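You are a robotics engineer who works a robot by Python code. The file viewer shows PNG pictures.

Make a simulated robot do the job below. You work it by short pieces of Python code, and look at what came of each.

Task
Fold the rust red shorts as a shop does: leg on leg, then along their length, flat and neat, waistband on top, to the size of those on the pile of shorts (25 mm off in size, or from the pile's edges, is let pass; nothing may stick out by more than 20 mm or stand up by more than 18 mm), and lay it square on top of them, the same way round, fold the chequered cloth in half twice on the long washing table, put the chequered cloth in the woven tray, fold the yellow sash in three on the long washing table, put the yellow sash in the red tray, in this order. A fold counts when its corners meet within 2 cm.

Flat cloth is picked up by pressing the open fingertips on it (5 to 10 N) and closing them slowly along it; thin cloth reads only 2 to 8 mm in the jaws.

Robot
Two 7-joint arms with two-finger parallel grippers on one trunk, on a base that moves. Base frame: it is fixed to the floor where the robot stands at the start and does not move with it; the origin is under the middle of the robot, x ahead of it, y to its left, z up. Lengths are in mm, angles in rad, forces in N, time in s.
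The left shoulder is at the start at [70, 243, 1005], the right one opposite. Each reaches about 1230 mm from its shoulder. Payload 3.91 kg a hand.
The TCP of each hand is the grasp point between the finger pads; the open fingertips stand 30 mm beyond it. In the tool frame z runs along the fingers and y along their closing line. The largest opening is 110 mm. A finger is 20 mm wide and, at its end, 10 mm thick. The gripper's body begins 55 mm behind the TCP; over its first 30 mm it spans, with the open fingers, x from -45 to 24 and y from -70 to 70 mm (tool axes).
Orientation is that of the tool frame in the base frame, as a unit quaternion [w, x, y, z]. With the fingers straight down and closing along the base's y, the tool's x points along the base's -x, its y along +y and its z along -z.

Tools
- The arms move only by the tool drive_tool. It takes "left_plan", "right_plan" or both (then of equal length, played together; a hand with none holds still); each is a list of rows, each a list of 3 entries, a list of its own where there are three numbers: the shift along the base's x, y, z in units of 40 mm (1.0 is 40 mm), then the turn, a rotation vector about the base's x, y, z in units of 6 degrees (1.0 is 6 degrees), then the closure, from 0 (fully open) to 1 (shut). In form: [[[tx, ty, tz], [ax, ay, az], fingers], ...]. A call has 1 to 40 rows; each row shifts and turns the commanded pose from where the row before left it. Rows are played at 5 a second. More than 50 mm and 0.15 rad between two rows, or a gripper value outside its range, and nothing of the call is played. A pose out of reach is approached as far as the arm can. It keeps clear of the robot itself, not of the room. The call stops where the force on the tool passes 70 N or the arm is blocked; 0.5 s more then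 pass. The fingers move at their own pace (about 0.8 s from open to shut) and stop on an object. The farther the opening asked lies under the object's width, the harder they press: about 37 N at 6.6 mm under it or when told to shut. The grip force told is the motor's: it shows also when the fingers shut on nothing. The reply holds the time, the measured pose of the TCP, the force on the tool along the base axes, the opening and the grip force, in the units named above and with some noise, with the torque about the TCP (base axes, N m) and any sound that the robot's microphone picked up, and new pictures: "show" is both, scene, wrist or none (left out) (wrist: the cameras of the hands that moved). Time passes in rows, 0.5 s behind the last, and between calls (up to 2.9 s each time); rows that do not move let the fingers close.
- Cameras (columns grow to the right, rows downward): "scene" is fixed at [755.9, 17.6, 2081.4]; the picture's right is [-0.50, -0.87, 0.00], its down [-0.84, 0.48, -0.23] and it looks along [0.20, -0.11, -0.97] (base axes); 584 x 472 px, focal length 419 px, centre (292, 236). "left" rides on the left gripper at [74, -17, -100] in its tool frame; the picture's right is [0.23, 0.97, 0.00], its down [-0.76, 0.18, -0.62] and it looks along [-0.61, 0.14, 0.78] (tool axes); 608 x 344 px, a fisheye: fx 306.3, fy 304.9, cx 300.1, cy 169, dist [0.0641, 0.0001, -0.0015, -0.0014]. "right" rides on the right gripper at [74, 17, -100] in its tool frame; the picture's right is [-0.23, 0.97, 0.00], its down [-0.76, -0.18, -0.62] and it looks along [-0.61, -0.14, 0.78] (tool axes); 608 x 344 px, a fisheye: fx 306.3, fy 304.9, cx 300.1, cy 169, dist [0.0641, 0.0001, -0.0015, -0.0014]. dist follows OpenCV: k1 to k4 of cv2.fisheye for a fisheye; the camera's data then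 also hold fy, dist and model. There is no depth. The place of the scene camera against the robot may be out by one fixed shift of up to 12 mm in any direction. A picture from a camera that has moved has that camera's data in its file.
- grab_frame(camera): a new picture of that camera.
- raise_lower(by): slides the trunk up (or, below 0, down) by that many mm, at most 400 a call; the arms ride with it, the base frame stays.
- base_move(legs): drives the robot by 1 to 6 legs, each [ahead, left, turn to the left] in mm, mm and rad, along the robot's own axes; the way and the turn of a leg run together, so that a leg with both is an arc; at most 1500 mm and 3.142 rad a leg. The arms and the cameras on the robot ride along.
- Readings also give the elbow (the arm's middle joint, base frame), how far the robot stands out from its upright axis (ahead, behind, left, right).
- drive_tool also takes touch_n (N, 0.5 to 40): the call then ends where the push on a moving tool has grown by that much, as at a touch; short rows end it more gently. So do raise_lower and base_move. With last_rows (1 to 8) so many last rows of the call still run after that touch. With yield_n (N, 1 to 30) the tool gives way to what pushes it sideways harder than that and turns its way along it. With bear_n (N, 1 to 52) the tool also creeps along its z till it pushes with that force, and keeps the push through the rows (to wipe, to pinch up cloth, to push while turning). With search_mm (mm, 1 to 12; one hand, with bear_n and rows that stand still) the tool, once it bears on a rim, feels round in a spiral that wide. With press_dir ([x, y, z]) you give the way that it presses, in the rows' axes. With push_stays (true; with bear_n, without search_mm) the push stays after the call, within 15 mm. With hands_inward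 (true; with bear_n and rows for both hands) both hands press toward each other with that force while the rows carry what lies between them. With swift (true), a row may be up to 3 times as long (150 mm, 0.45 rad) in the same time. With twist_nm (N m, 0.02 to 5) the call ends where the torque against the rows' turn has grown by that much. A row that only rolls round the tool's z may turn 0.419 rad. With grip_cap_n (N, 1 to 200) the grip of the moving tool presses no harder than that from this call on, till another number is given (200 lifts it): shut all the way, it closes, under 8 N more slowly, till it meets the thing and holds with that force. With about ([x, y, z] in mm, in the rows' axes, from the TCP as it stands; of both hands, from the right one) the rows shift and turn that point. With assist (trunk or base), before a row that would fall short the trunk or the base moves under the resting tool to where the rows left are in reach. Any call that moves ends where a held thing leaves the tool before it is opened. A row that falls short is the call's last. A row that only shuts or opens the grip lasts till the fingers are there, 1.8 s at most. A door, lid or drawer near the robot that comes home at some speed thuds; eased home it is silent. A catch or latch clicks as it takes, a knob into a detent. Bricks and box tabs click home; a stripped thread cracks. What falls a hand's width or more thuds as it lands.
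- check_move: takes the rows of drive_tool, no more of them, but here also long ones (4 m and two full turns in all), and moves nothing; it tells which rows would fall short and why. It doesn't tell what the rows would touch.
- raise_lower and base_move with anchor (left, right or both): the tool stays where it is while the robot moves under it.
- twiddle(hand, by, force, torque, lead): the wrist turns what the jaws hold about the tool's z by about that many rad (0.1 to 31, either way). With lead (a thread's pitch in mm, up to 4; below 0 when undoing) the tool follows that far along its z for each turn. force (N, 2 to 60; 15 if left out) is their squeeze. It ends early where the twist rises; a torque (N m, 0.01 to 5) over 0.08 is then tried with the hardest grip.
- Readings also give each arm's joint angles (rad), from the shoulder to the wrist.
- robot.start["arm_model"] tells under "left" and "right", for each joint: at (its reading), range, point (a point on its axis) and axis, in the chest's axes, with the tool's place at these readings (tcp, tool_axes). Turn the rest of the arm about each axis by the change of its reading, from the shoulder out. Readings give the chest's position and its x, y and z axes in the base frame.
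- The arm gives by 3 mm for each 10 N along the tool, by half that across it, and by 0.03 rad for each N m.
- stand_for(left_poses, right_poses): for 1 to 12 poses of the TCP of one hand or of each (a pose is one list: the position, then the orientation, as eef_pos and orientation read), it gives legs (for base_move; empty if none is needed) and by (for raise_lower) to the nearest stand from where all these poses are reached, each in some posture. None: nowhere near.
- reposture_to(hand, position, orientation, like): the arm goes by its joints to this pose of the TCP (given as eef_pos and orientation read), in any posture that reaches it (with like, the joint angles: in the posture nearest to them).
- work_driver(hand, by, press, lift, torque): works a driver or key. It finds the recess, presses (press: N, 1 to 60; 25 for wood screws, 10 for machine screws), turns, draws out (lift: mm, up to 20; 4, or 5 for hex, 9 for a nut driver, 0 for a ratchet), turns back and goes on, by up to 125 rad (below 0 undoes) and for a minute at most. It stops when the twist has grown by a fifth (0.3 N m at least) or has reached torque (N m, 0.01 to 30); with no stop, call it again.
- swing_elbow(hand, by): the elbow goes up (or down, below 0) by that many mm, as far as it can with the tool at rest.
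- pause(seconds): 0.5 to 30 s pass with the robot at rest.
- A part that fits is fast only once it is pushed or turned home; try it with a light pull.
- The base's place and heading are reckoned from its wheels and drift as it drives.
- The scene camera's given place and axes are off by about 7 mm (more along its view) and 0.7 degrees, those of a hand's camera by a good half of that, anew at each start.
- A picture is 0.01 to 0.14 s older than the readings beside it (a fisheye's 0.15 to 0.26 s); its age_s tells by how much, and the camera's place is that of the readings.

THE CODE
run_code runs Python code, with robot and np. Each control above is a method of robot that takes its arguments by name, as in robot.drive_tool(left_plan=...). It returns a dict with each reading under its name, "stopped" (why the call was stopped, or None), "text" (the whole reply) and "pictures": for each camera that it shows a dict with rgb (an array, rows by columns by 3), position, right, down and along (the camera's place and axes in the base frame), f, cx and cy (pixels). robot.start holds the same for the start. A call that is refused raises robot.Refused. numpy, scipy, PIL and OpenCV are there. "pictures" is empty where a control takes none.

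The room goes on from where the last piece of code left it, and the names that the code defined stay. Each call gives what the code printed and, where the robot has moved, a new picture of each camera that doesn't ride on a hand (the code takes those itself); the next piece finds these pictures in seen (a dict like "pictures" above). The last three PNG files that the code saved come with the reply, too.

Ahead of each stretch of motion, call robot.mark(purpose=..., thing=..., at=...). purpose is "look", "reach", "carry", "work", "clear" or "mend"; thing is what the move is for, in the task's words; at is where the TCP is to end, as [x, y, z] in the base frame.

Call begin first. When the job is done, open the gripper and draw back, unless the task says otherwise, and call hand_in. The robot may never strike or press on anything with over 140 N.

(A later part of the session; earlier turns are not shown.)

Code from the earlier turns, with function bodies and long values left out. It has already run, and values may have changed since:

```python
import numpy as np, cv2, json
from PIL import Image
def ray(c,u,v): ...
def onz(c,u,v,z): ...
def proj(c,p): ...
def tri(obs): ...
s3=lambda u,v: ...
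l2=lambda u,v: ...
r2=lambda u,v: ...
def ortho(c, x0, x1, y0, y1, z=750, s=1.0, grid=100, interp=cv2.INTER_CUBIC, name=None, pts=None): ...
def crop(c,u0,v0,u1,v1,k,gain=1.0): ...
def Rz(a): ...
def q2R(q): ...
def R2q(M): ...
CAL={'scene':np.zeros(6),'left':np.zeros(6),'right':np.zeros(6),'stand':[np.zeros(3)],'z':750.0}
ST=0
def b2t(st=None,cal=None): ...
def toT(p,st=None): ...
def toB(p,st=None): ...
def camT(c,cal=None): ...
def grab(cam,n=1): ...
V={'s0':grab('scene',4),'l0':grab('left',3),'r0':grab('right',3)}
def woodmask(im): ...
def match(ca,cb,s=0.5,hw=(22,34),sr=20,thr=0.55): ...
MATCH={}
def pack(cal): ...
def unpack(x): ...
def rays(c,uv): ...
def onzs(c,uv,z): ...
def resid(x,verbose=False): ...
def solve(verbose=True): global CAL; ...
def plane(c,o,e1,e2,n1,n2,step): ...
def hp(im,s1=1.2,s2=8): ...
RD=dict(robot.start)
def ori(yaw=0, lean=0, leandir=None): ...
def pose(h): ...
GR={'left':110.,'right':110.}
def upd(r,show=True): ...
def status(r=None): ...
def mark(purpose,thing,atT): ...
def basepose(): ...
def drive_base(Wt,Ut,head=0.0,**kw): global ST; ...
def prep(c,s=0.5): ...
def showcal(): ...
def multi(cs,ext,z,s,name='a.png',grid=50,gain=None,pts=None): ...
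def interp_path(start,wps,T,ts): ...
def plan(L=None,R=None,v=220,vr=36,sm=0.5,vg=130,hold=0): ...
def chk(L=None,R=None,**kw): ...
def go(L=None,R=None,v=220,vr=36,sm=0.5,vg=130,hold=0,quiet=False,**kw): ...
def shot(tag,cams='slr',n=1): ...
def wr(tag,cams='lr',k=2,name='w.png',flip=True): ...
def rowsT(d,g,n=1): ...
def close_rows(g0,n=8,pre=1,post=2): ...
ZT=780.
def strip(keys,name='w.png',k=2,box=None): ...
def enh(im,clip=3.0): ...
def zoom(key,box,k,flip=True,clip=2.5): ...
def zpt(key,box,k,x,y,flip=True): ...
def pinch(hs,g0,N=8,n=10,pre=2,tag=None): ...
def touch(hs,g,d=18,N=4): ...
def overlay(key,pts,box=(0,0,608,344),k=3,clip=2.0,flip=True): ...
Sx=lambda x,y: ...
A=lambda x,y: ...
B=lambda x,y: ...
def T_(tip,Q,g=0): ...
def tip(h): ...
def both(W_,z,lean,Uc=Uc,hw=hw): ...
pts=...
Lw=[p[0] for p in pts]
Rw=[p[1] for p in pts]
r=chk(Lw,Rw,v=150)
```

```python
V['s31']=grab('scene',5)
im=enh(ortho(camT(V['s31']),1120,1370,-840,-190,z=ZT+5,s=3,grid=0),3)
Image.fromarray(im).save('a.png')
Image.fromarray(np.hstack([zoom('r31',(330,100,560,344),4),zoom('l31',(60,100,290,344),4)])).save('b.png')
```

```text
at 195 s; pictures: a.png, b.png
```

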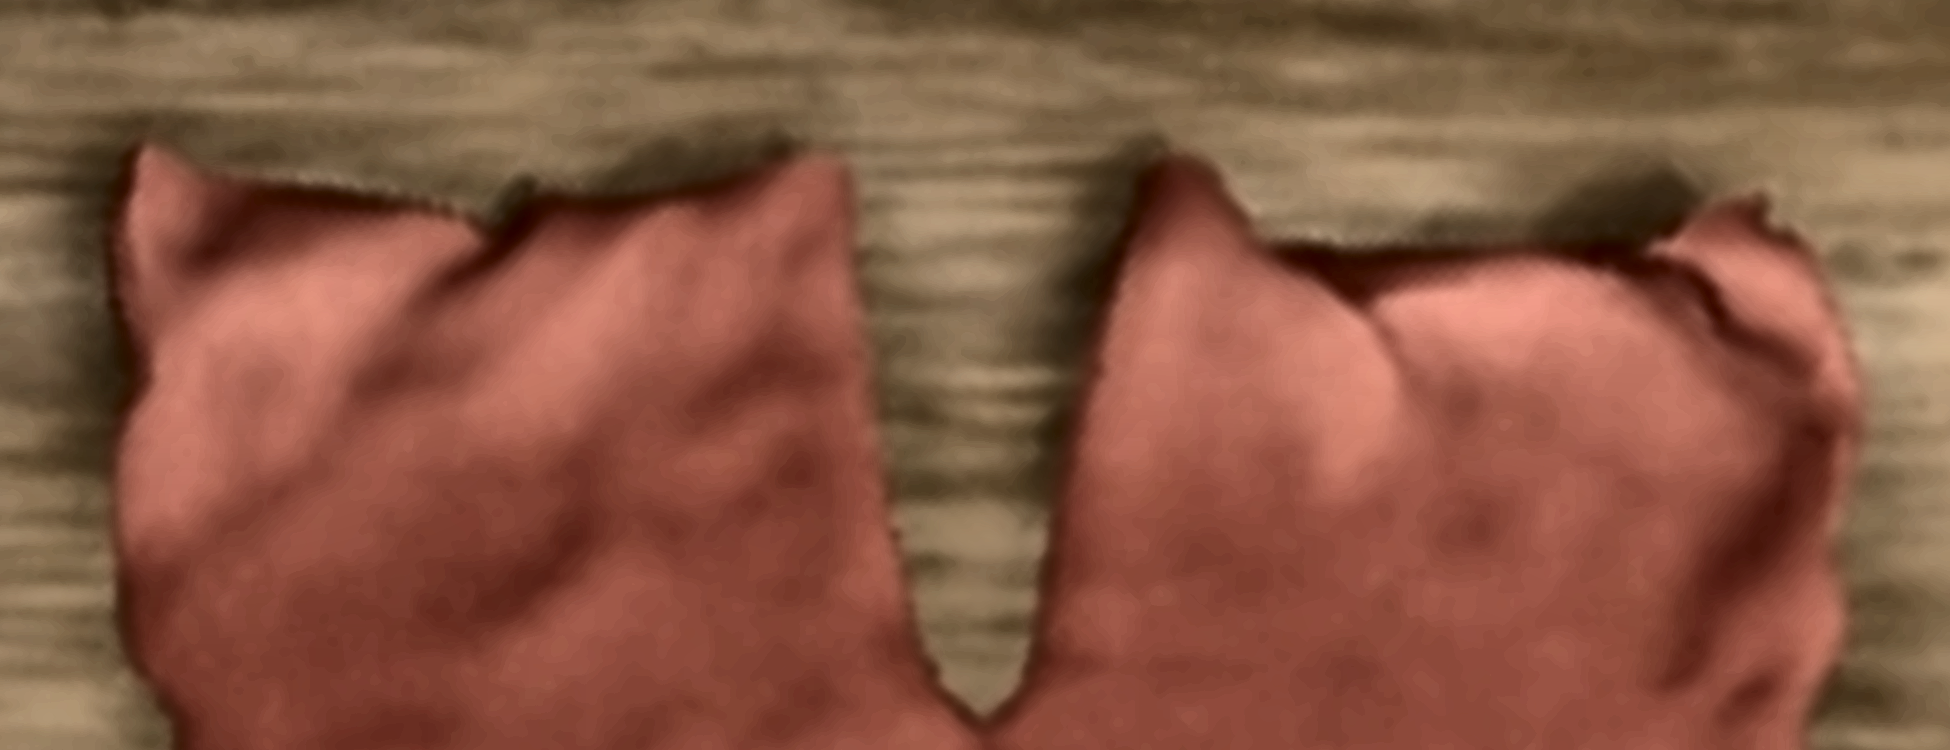

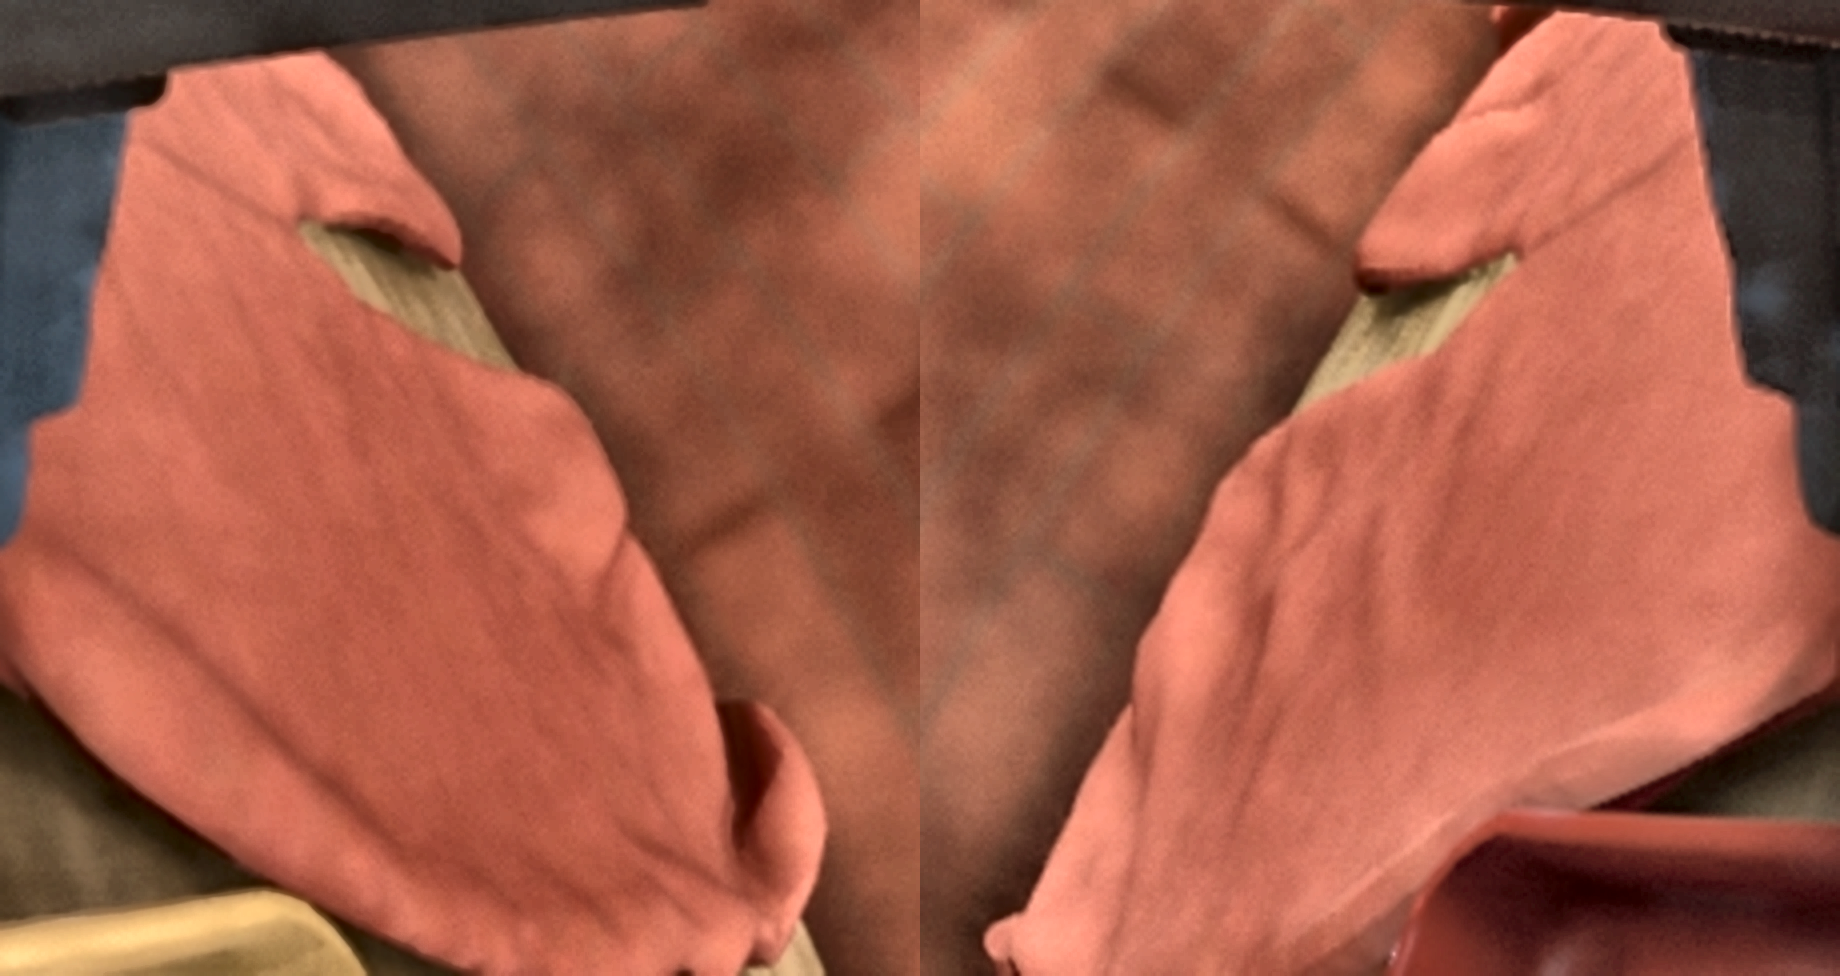

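```python
pts=[both(872,880,42,-523),both(895,1040,42,-515)]
Lw=[p[0] for p in pts];Rw=[p[1] for p in pts]
r=chk(Lw,Rw,v=150)
mark('work','rust red shorts',[700,-290,1060])
if 'every row' in r['text']:
    go(Lw,Rw,v=150,quiet=True)
    drive_base(150,-400,0.0)
    shot('32','slr',1); wr('32','lr',k=1)
    ortho(camT(V['s32']),500,1420,-950,-50,z=ZT+5,s=1.2,name='o.png',grid=50);
```

```text
check 11 rows: left hand would fall short: row 8, 9 (row 8: joint 4 at its end (1 is at the shoulder); short by 20.0 mm and 0.0 rad; the last pose is in reach with the trunk moved by 50.0 mm; with assist the robot looks for a place from which the rows are in reach)
right hand would fall short: row 5, 6, 7, 8, 9, 10 (row 5: joint 4 at its end (1 is at the shoulder); short by 19.0 mm and 0.0 rad; the last pose is in reach with the trunk moved by 150.0 mm; with assist the robot looks for a place from which the rows are in reach)
at 195 s; pictures: scene
```

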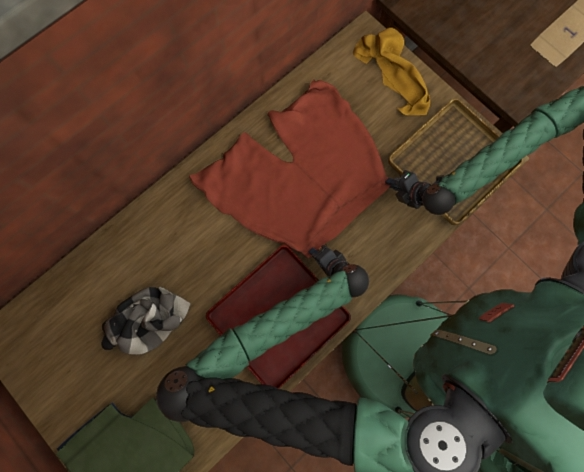

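```python
pts=[both(890,885,34,-523)]
Lw=[p[0] for p in pts];Rw=[p[1] for p in pts]
r=chk(Lw,Rw,v=150)
if 'every row' in r['text']:
    go(Lw,Rw,v=150,quiet=True)
    upd(robot.raise_lower(by=140),False)
    drive_base(150,-380,0.0)
    shot('32','slr',1); wr('32','lr',k=1)
    ortho(camT(V['s32']),500,1420,-950,-50,z=ZT+5,s=1.2,name='o.png',grid=50);
```

```text
check 6 rows: every row is in reach
L [ 704.7 -271.5 1050.5] z [0.56, 0.01, -0.83] y [0.83, 0.02, 0.56] F [ 0.  -1.6  0.3] open 2.8 grip 11.6 elb [ 617.  218. 1297.] q [1.41, 0.78, -1.83, 2.44, 0.61, -1.53, 0.21]
R [ 704.7 -608.4 1050.5] z [0.56, 0.01, -0.83] y [-0.83, -0.01, -0.56] F [-0.1  0.6 -0.6] open 3.0 grip 37.2 elb [  473. -1088.  1301.] q [1.32, 1.11, -1.74, 2.48, 0.57, -1.34, -0.07]
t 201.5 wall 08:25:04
base (np.float64(140.058748469003), np.float64(-376.16511054013796), np.float64(-0.003303785143055099))
at 202 s; pictures: scene, w.png, o.png
```

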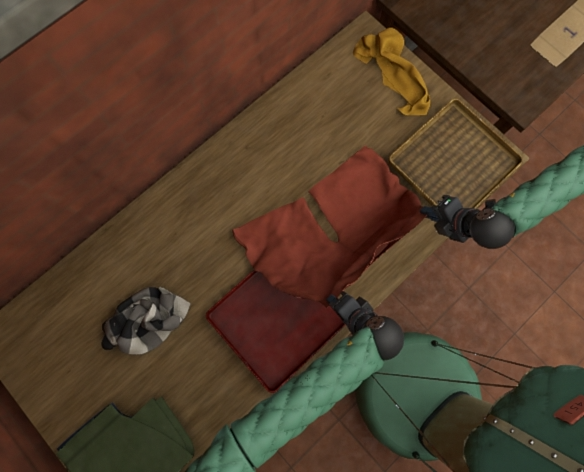

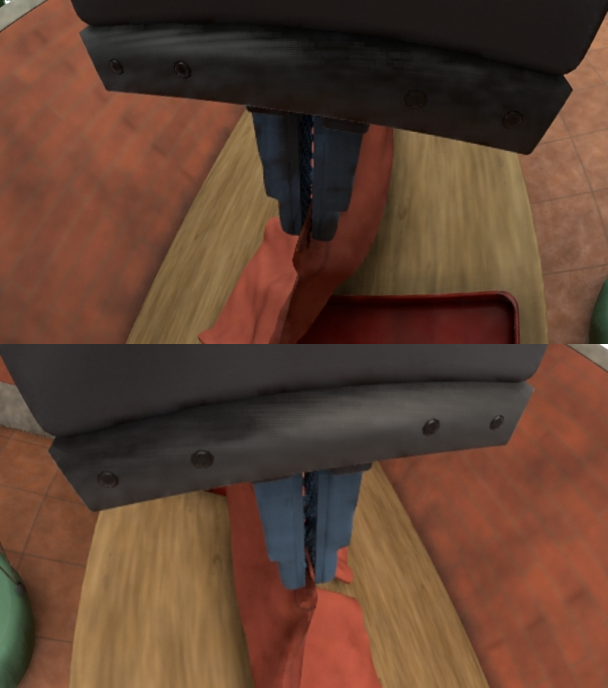

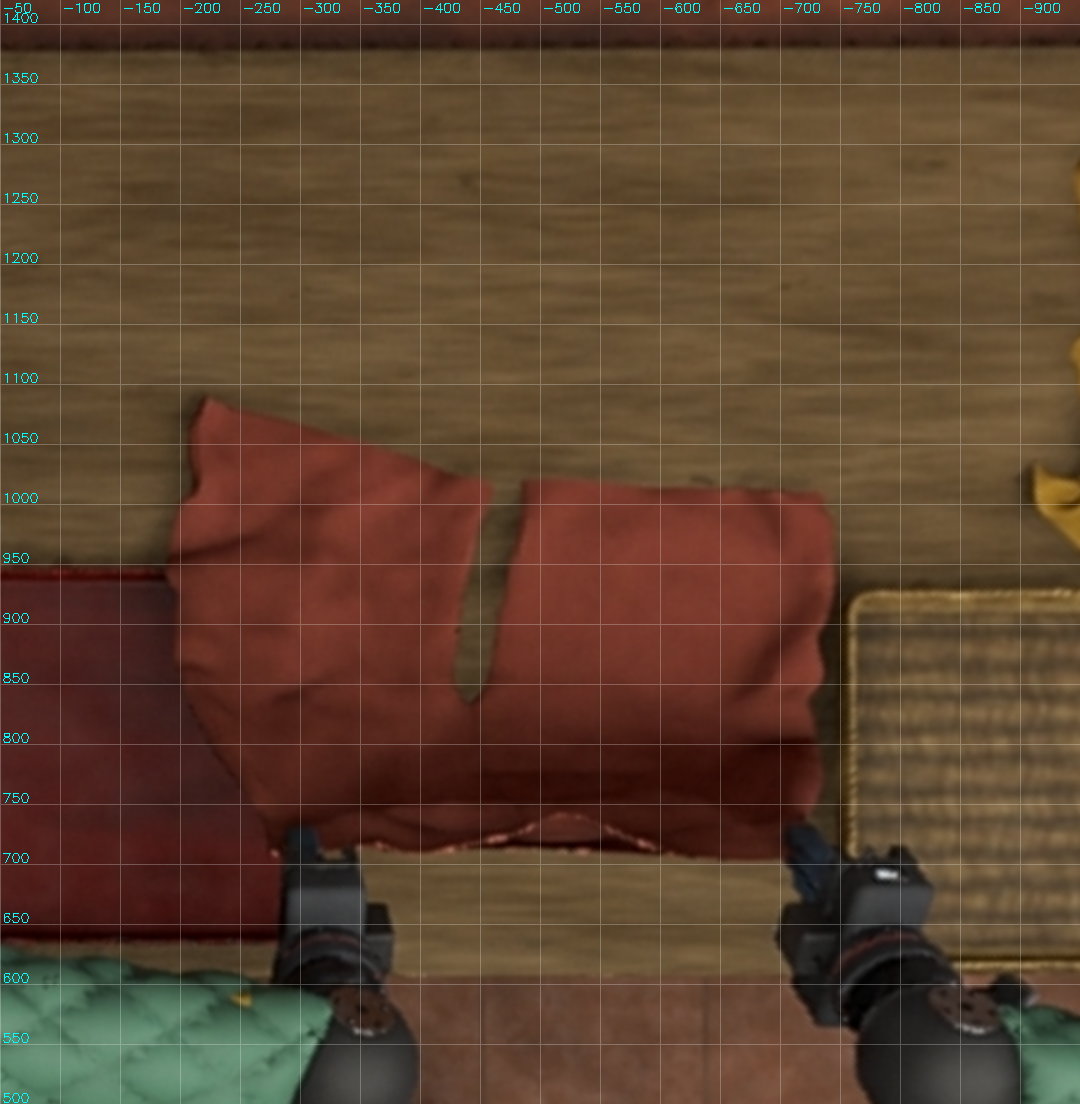

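```python
def calib(keys,ref=('s0',),its=2,**kw):
    for it in range(its):
        for k in keys:
            for r_ in ref: MATCH[(k,r_)]=match(V[k],V[r_],thr=.72,hw=(18,30),**kw)
        solve(False)
    x=pack(CAL);cal=CAL
    for k in keys:
        for r_ in ref:
            m=MATCH[(k,r_)]
            if m:
                e=(onzs(camT(V[k]),[o[0] for o in m],CAL['z'])-onzs(camT(V[r_]),[o[1] for o in m],CAL['z']))[:,:2]
                print(k,r_,len(m),e.mean(0),e.std(0))
            else: print(k,r_,0)
    print('stand',np.round(CAL['stand'][ST],4).tolist(),'z',round(CAL['z'],1))
calib(['l32','r32'],ref=('s0','s32'))
multi([V['s32'],V['l32'],V['r32']],(560,760,-800,-300),ZT,1.3)
status()
```

```text
l32 s0 37 [-0.   0.2] [0.4 1.4]
l32 s32 58 [0.  0.1] [0.3 0.7]
r32 s0 41 [-0.   0.1] [0.3 1.2]
r32 s32 66 [ 0.  -0.2] [0.3 0.6]
stand [-0.4369, 5.6784, -0.0046] z 779.6
L [ 707.6 -270.4 1050.5] z [0.56, 0.01, -0.83] y [0.83, 0.01, 0.56] F [ 0.  -1.6  0.3] open 2.8 grip 11.6 elb [ 620.  219. 1297.] q [1.41, 0.78, -1.83, 2.44, 0.61, -1.53, 0.21]
R [ 707.3 -607.3 1050.5] z [0.56, 0.01, -0.83] y [-0.83, -0.01, -0.56] F [-0.1  0.6 -0.6] open 3.0 grip 37.2 elb [  475. -1087.  1301.] q [1.32, 1.11, -1.74, 2.48, 0.57, -1.34, -0.07]
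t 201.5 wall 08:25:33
at 202 s; pictures: a.png
```

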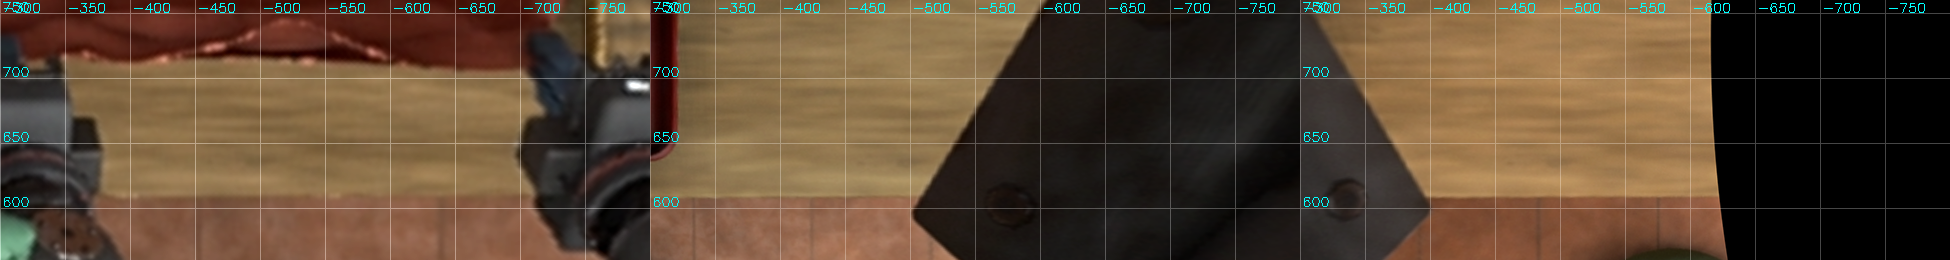

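```python
Uc=-445
Lw=[T_([640,Uc+169,905],ori(-90,44,0)),T_([590,Uc+167,815],ori(-90,56,0))]
Rw=[T_([640,Uc-169,895],ori(90,44,0)),T_([590,Uc-169,787],ori(90,56,0))]
r=chk(Lw,Rw,v=150)
if 'every row' in r['text']:
    mark('work','rust red shorts',Rw[-1][0])
    go(Lw,Rw,v=[160,120])
    shot('33','slr',1); wr('33','lr',k=1)
    ortho(camT(V['s33']),500,1150,-850,-100,z=ZT+5,s=1.6,name='o.png',grid=50);
```

```text
check 13 rows: every row is in reach
  > left joints allow a turn about the tool's z of: [3.84, -4.014]
  > right joints allow a turn about the tool's z of: [4.712, -3.665]
L [ 562.9 -278.2  831.1] z [0.83, -0.0, -0.56] y [0.56, 0.0, 0.83] F [ 0.  -1.2 -0.5] open 2.8 grip 11.9 elb [ 550.  178. 1083.] q [0.89, 0.67, -2.11, 2.3, -0.41, -1.73, 0.39]
R [ 568.2 -614.8  803.5] z [0.83, -0.0, -0.56] y [-0.56, 0.0, -0.83] F [-0.8  0.8  0.1] open 3.0 grip 37.1 elb [  423. -1058.  1138.] q [0.77, 1.01, -2.01, 2.29, -0.58, -1.41, 0.37]
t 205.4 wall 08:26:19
at 206 s; pictures: scene, w.png, o.png
```

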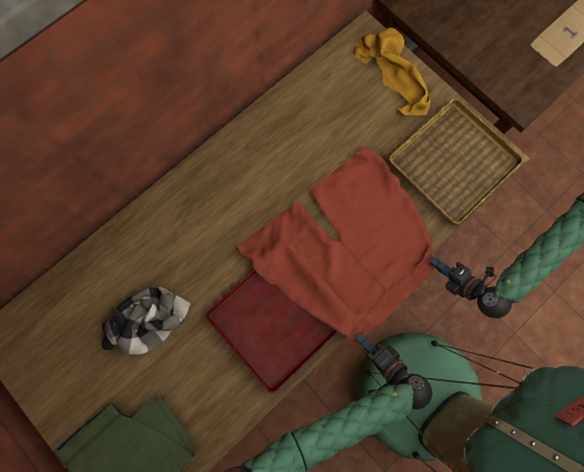

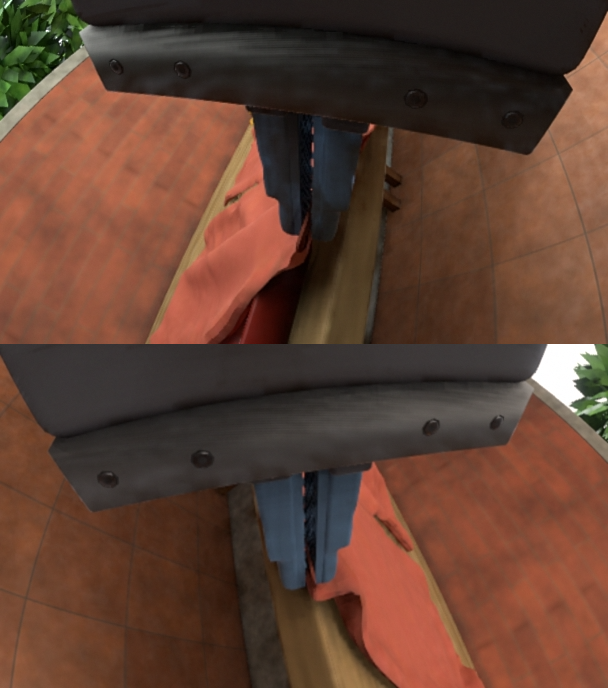

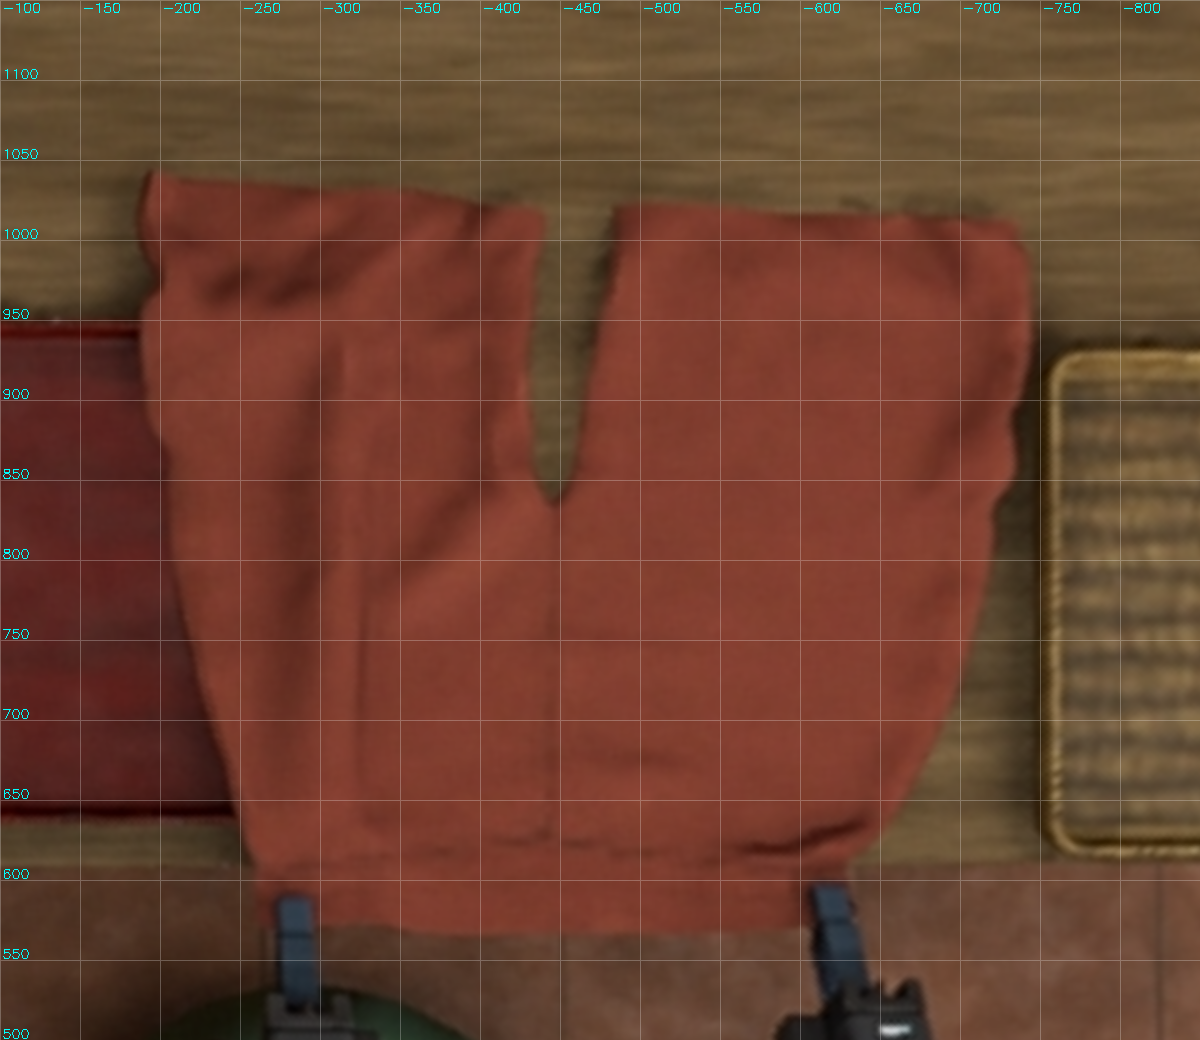

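```python
p,Q=pose('right')
Rw=[(p,Q,26),(p-45*Q[:,2]+[0,0,8],Q,34),([600,-590,930],ori(65,35,20),50),([850,-350,960],ori(20,10,20),60),([1005,-212,900],ori(0),60)]
r=chk(R=Rw)
if 'every row' in r['text']:
    mark('reach','rust red shorts',[1020,-205,815])
    go(R=Rw,v=[100,120,220,240,200],vg=80)
    shot('34','sr',2); wr('34','r',k=2)
    multi([V['s33'],V['r34']],(900,1100,-320,-120),ZT+12,4.5,grid=20)
```

```text
check 23 rows: every row is in reach
  > right joints allow a turn about the tool's z of: [2.094, -4.014]
L [ 564.7 -276.7  830.9] z [0.83, -0.0, -0.56] y [0.56, 0.0, 0.83] F [ 0.1 -0.1 -0.5] open 2.8 grip 11.5 elb [ 552.  176. 1082.] q [0.89, 0.67, -2.11, 2.31, -0.42, -1.74, 0.39]
R [1005.8 -209.6  900.5] z [-0.0, -0.01, -1.0] y [-0.0, 1.0, -0.01] F [ 0.5  0.2 -0.3] open 59.7 grip 0.0 elb [ 708. -619. 1151.] q [1.13, 0.06, -1.4, 1.12, 1.11, -1.5, 1.02]
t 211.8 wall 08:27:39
at 212 s; pictures: scene, w.png, a.png
```

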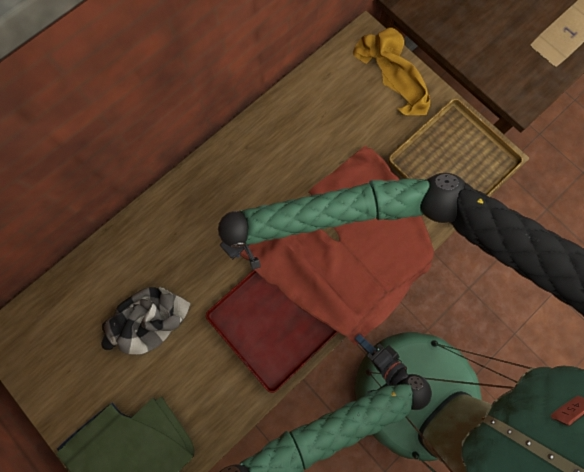

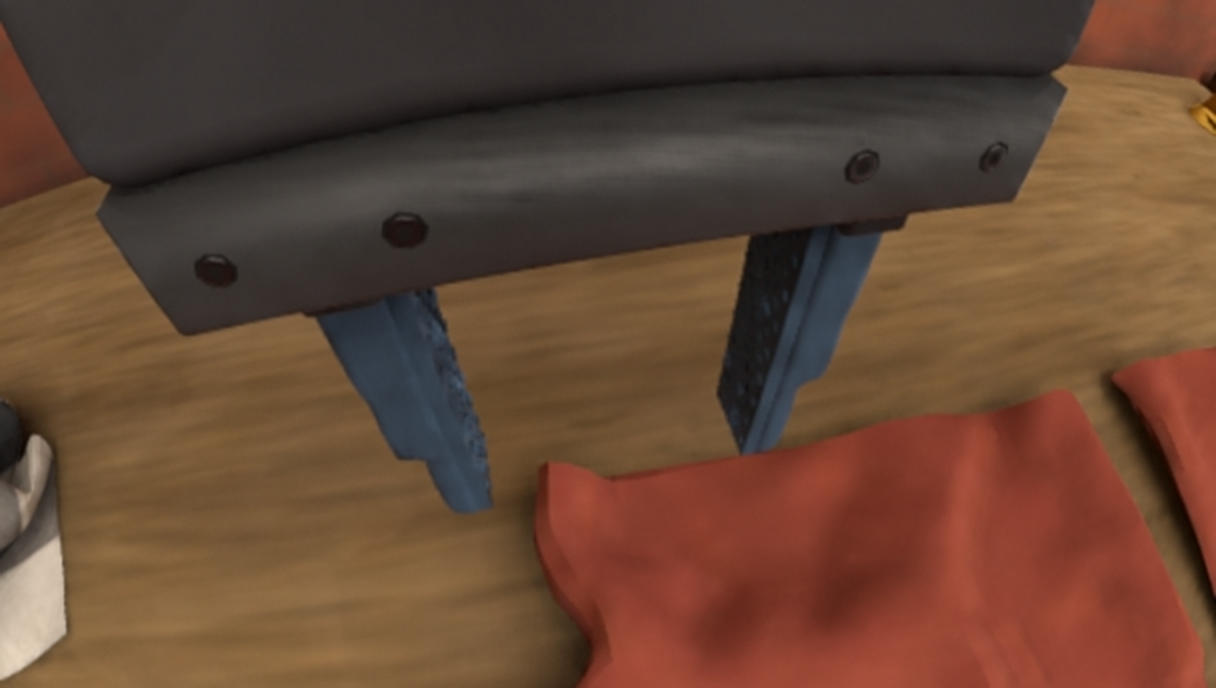

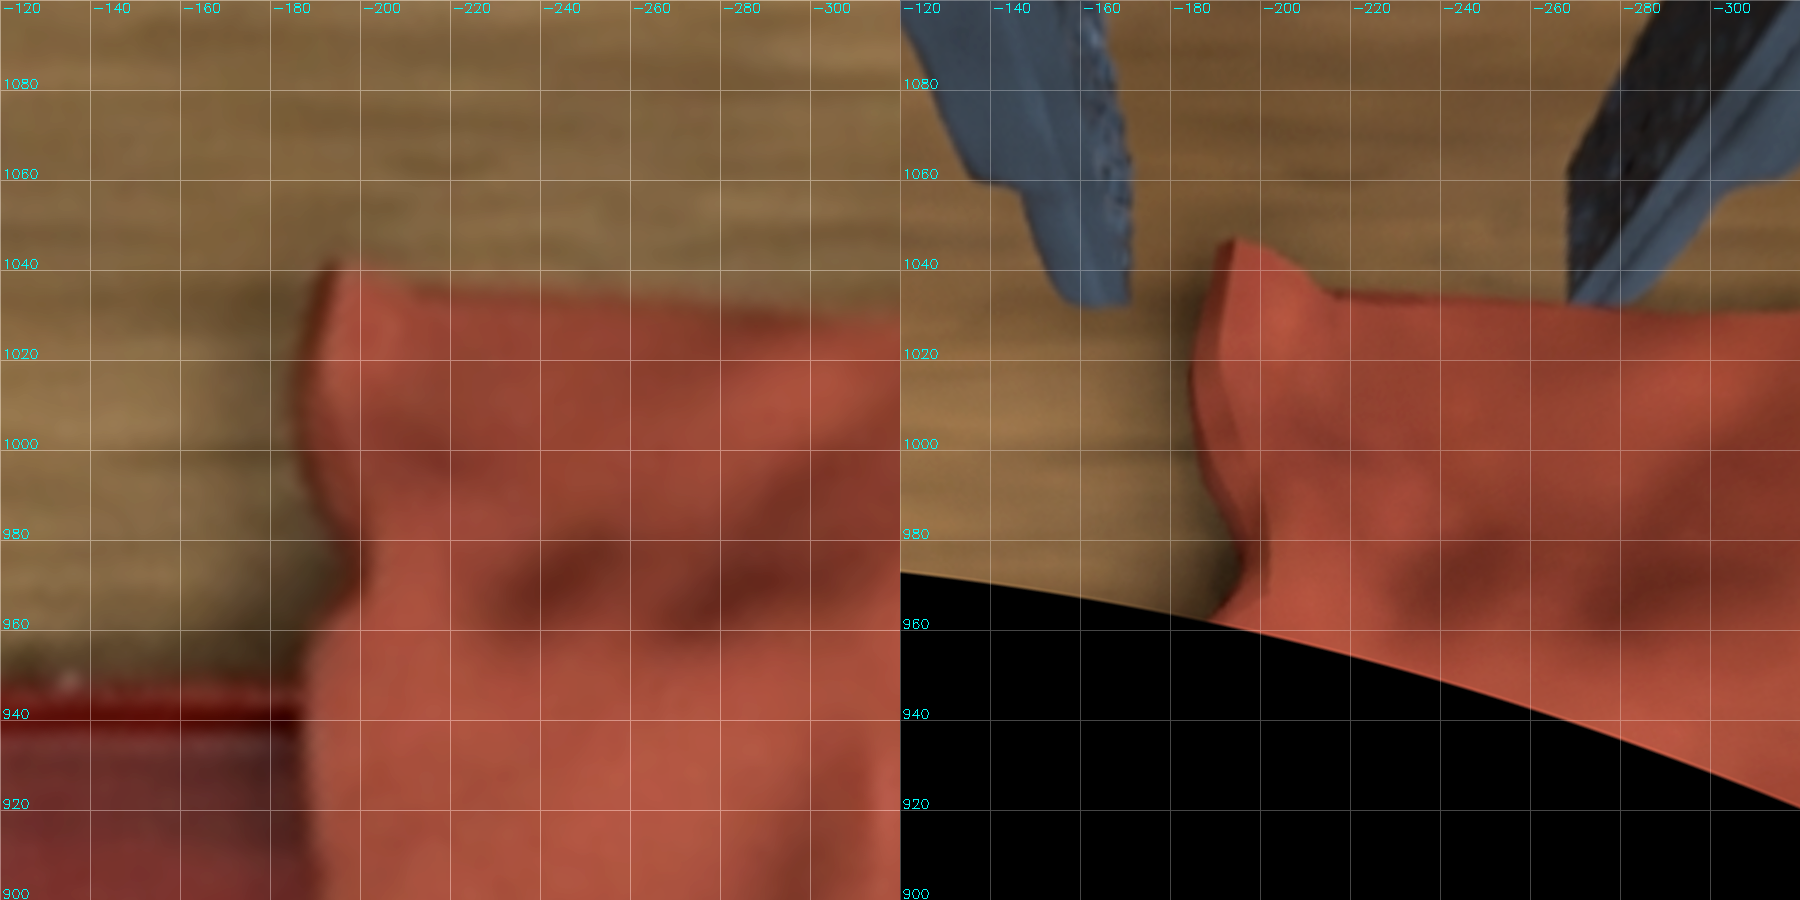

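```python
def pinch(hs,g0,N=7,n=8,pre=3):
    hs=[hs] if isinstance(hs,str) else hs
    g0=g0 if hasattr(g0,'__len__') else [g0]*len(hs)
    r=upd(robot.drive_tool(**{h+'_plan':close_rows(g,n,pre,0) for h,g in zip(hs,g0)},bear_n=N),False)
    if r['stopped']:
        print('first:',r['stopped'],[RD[h+'_opening'] for h in hs])
        r=upd(robot.drive_tool(**{h+'_plan':rowsT([0,0,0],0,1) for h in hs},bear_n=N),False)
    status(r)
    for h in hs: GR[h]=0
    return r
go(R=[([1021,-204,850],ori(0),54),([1021,-204,816],None,54)],v=[150,90],sm=.3,quiet=True)
shot('35','r'); pinch('right',54); shot('36','r'); strip(['r35','r36'],box=(150,100,450,344))
```

```text
> right joints allow a turn about the tool's z of: [2.269, -3.84]
L [ 564.8 -276.7  830.9] z [0.83, -0.0, -0.56] y [0.56, 0.0, 0.83] F [ 0.3 -0.4  0.2] open 2.8 grip 11.5 elb [ 552.  175. 1079.] q [0.89, 0.67, -2.11, 2.3, -0.42, -1.74, 0.39]
R [1021.  -205.5  812.8] z [0.0, 0.0, -1.0] y [-0.0, 1.0, 0.0] F [-0.2 -0.6  6. ] open 5.7 grip 5.4 elb [ 692. -578. 1121.] q [1.07, -0.01, -1.42, 0.91, 1.07, -1.38, 0.92]
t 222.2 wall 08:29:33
at 222 s; pictures: scene, w.png
```

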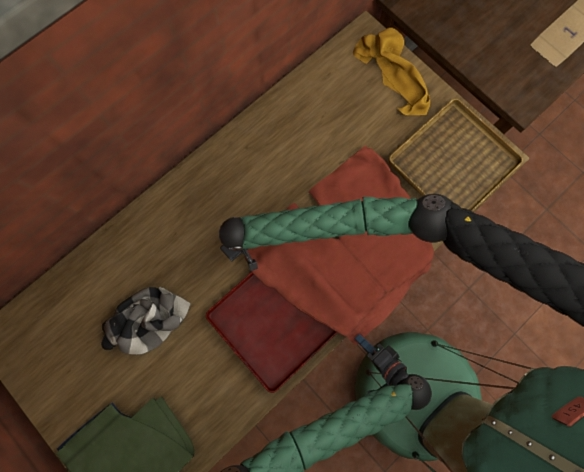

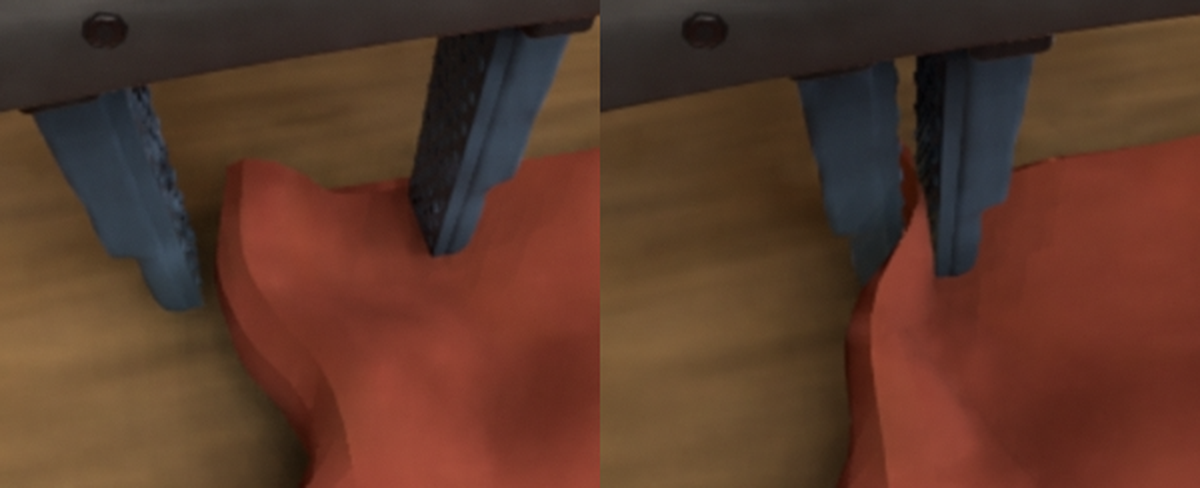

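```python
Lw=[];Rw=[]
for a in [25,55,90,125,155,180]:
    t=a/180; ar=np.deg2rad(a)
    Lw.append(T_([590-3*t,-443+167*np.cos(ar),815*(1-t)+800*t+122*np.sin(ar)],ori(-90-a,56,0)))
    Rw.append(T_([1021-24*t-12*np.sin(ar),-465+260*np.cos(ar),786*(1-t)+800*t+205*np.sin(ar)],ori(0,40*t,90)))
r=chk(Lw,Rw,v=170)
```

```text
check 28 rows: every row is in reach
at 222 s; pictures: scene
```

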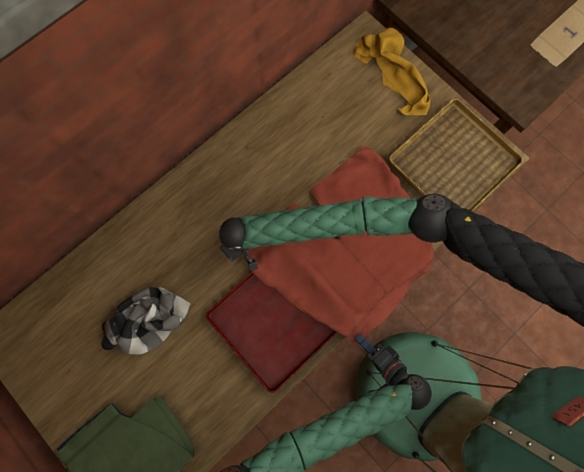

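```python
shot('37','s',2)
mark('work','rust red shorts',Rw[-1][0])
Lw[-1]=T_([587,-606,812],ori(-268,56,0)); Rw[-1]=T_([997,-718,815],ori(0,38,90))
go(Lw,Rw,v=170,vr=38)
shot('38','slr',1); wr('38','lr',k=1)
multi([V['s37'],V['s38']],(500,1100,-850,-300),ZT+8,1.7)
```

```text
> left joints allow a turn about the tool's z of: [0.873, -5.061]
  > right joints allow a turn about the tool's z of: [2.793, -2.967]
L [ 563.2 -607.4  829.4] z [0.83, 0.0, -0.56] y [-0.56, -0.04, -0.83] F [-0.2 -0.3 -0.2] open 3.0 grip 11.6 elb [ 656. -195. 1062.] q [0.99, -0.05, -2.1, 1.9, 0.03, -1.94, -2.56]
R [ 998.  -739.7  835.3] z [-0.0, 0.61, -0.79] y [0.0, 0.79, 0.61] F [-0.   0.3  0.6] open 3.4 grip 37.0 elb [ 514. -972. 1094.] q [0.77, 0.76, -0.93, 1.22, 1.7, -1.25, 0.15]
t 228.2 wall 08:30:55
at 228 s; pictures: scene, w.png, a.png
```

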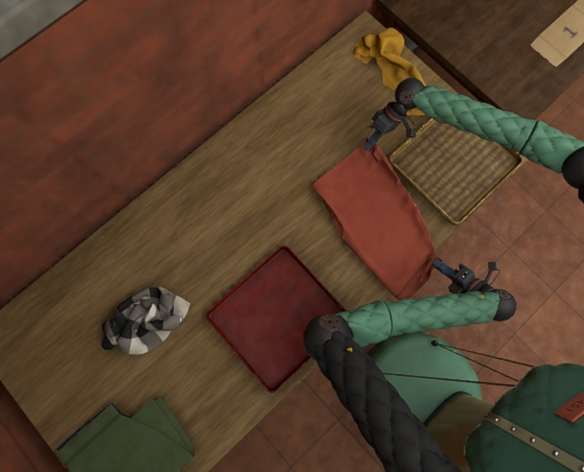

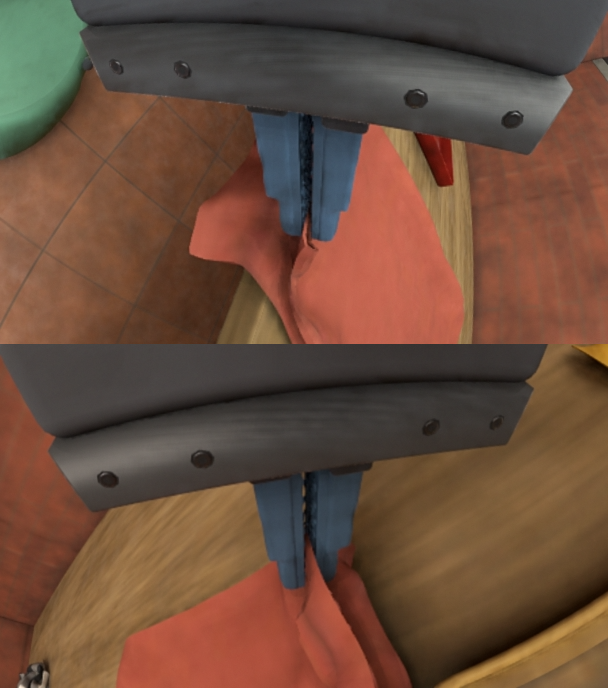

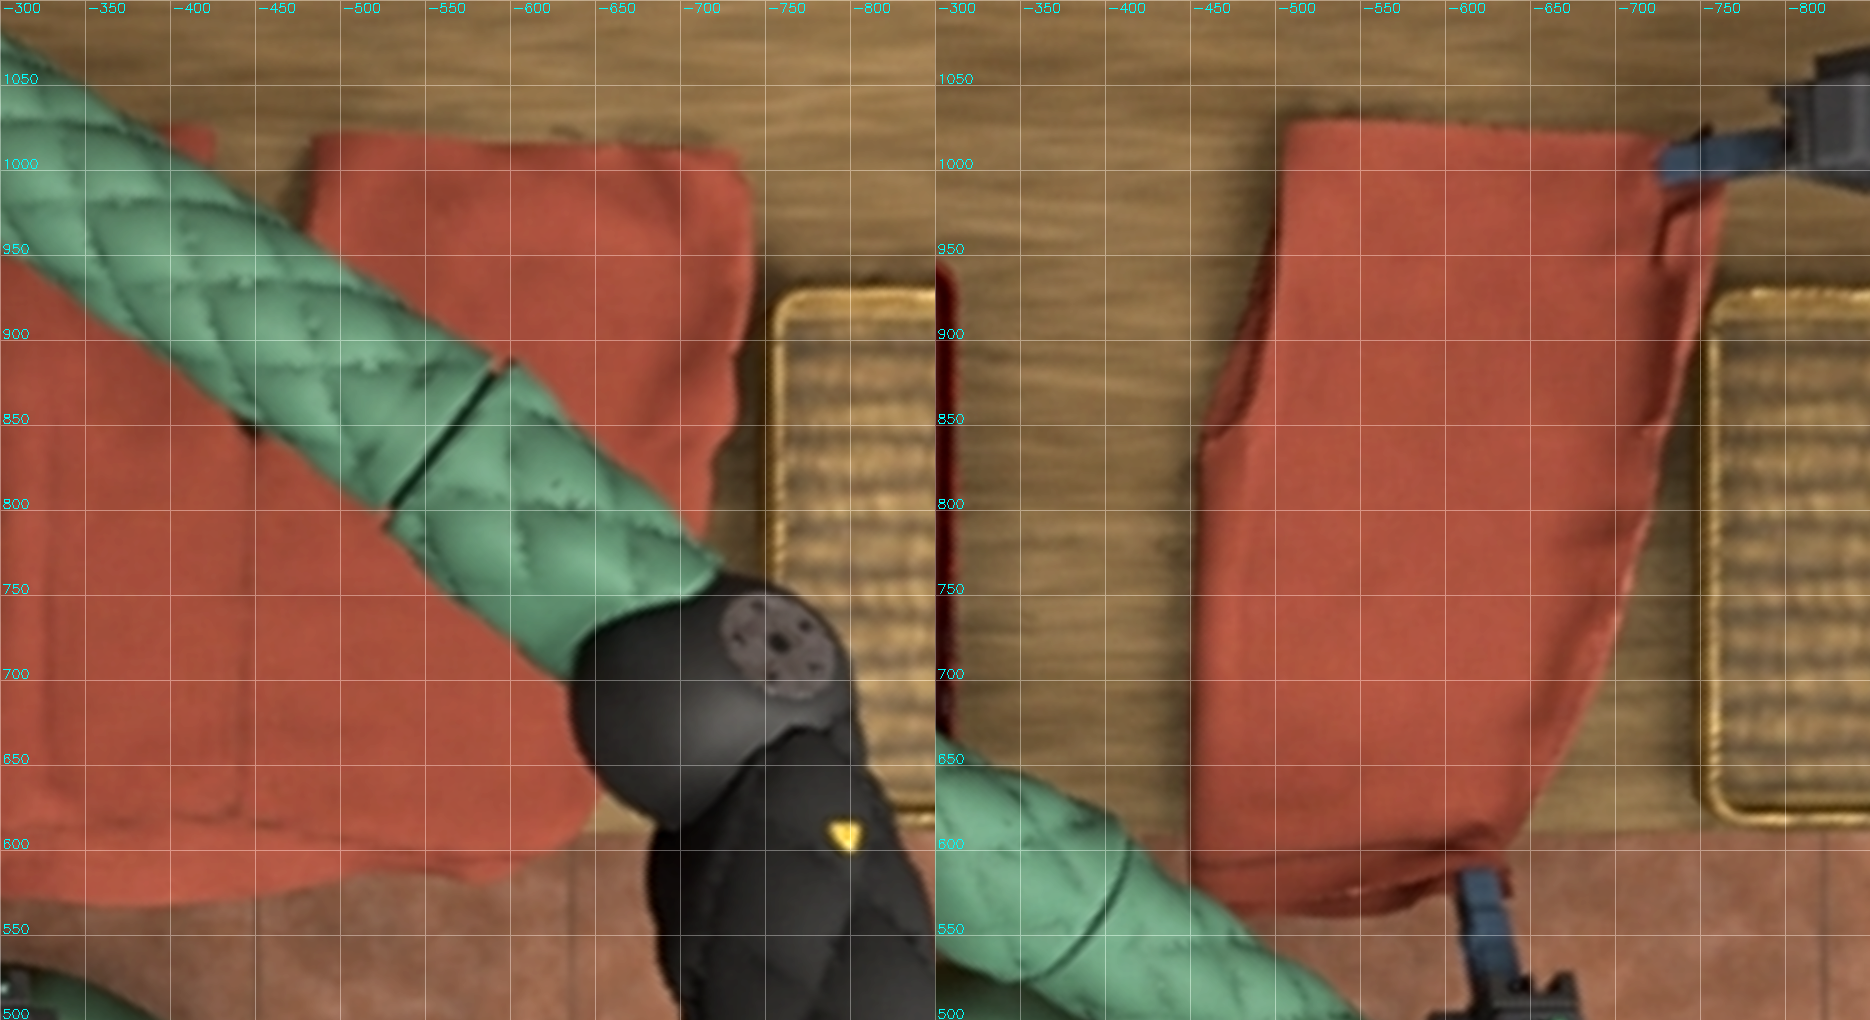

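```python
shot('38','slr',3)
a=zoom('s38',(385,245,455,305),12,False); b=zoom('l38',(170,160,370,340),4)
Image.fromarray(np.hstack([a,b])).save('a.png')
a=zoom('s38',(345,125,405,185),12,False); b=zoom('r38',(220,164,420,344),4)
Image.fromarray(np.hstack([a,b])).save('b.png')
```

```text
at 228 s; pictures: a.png, b.png
```

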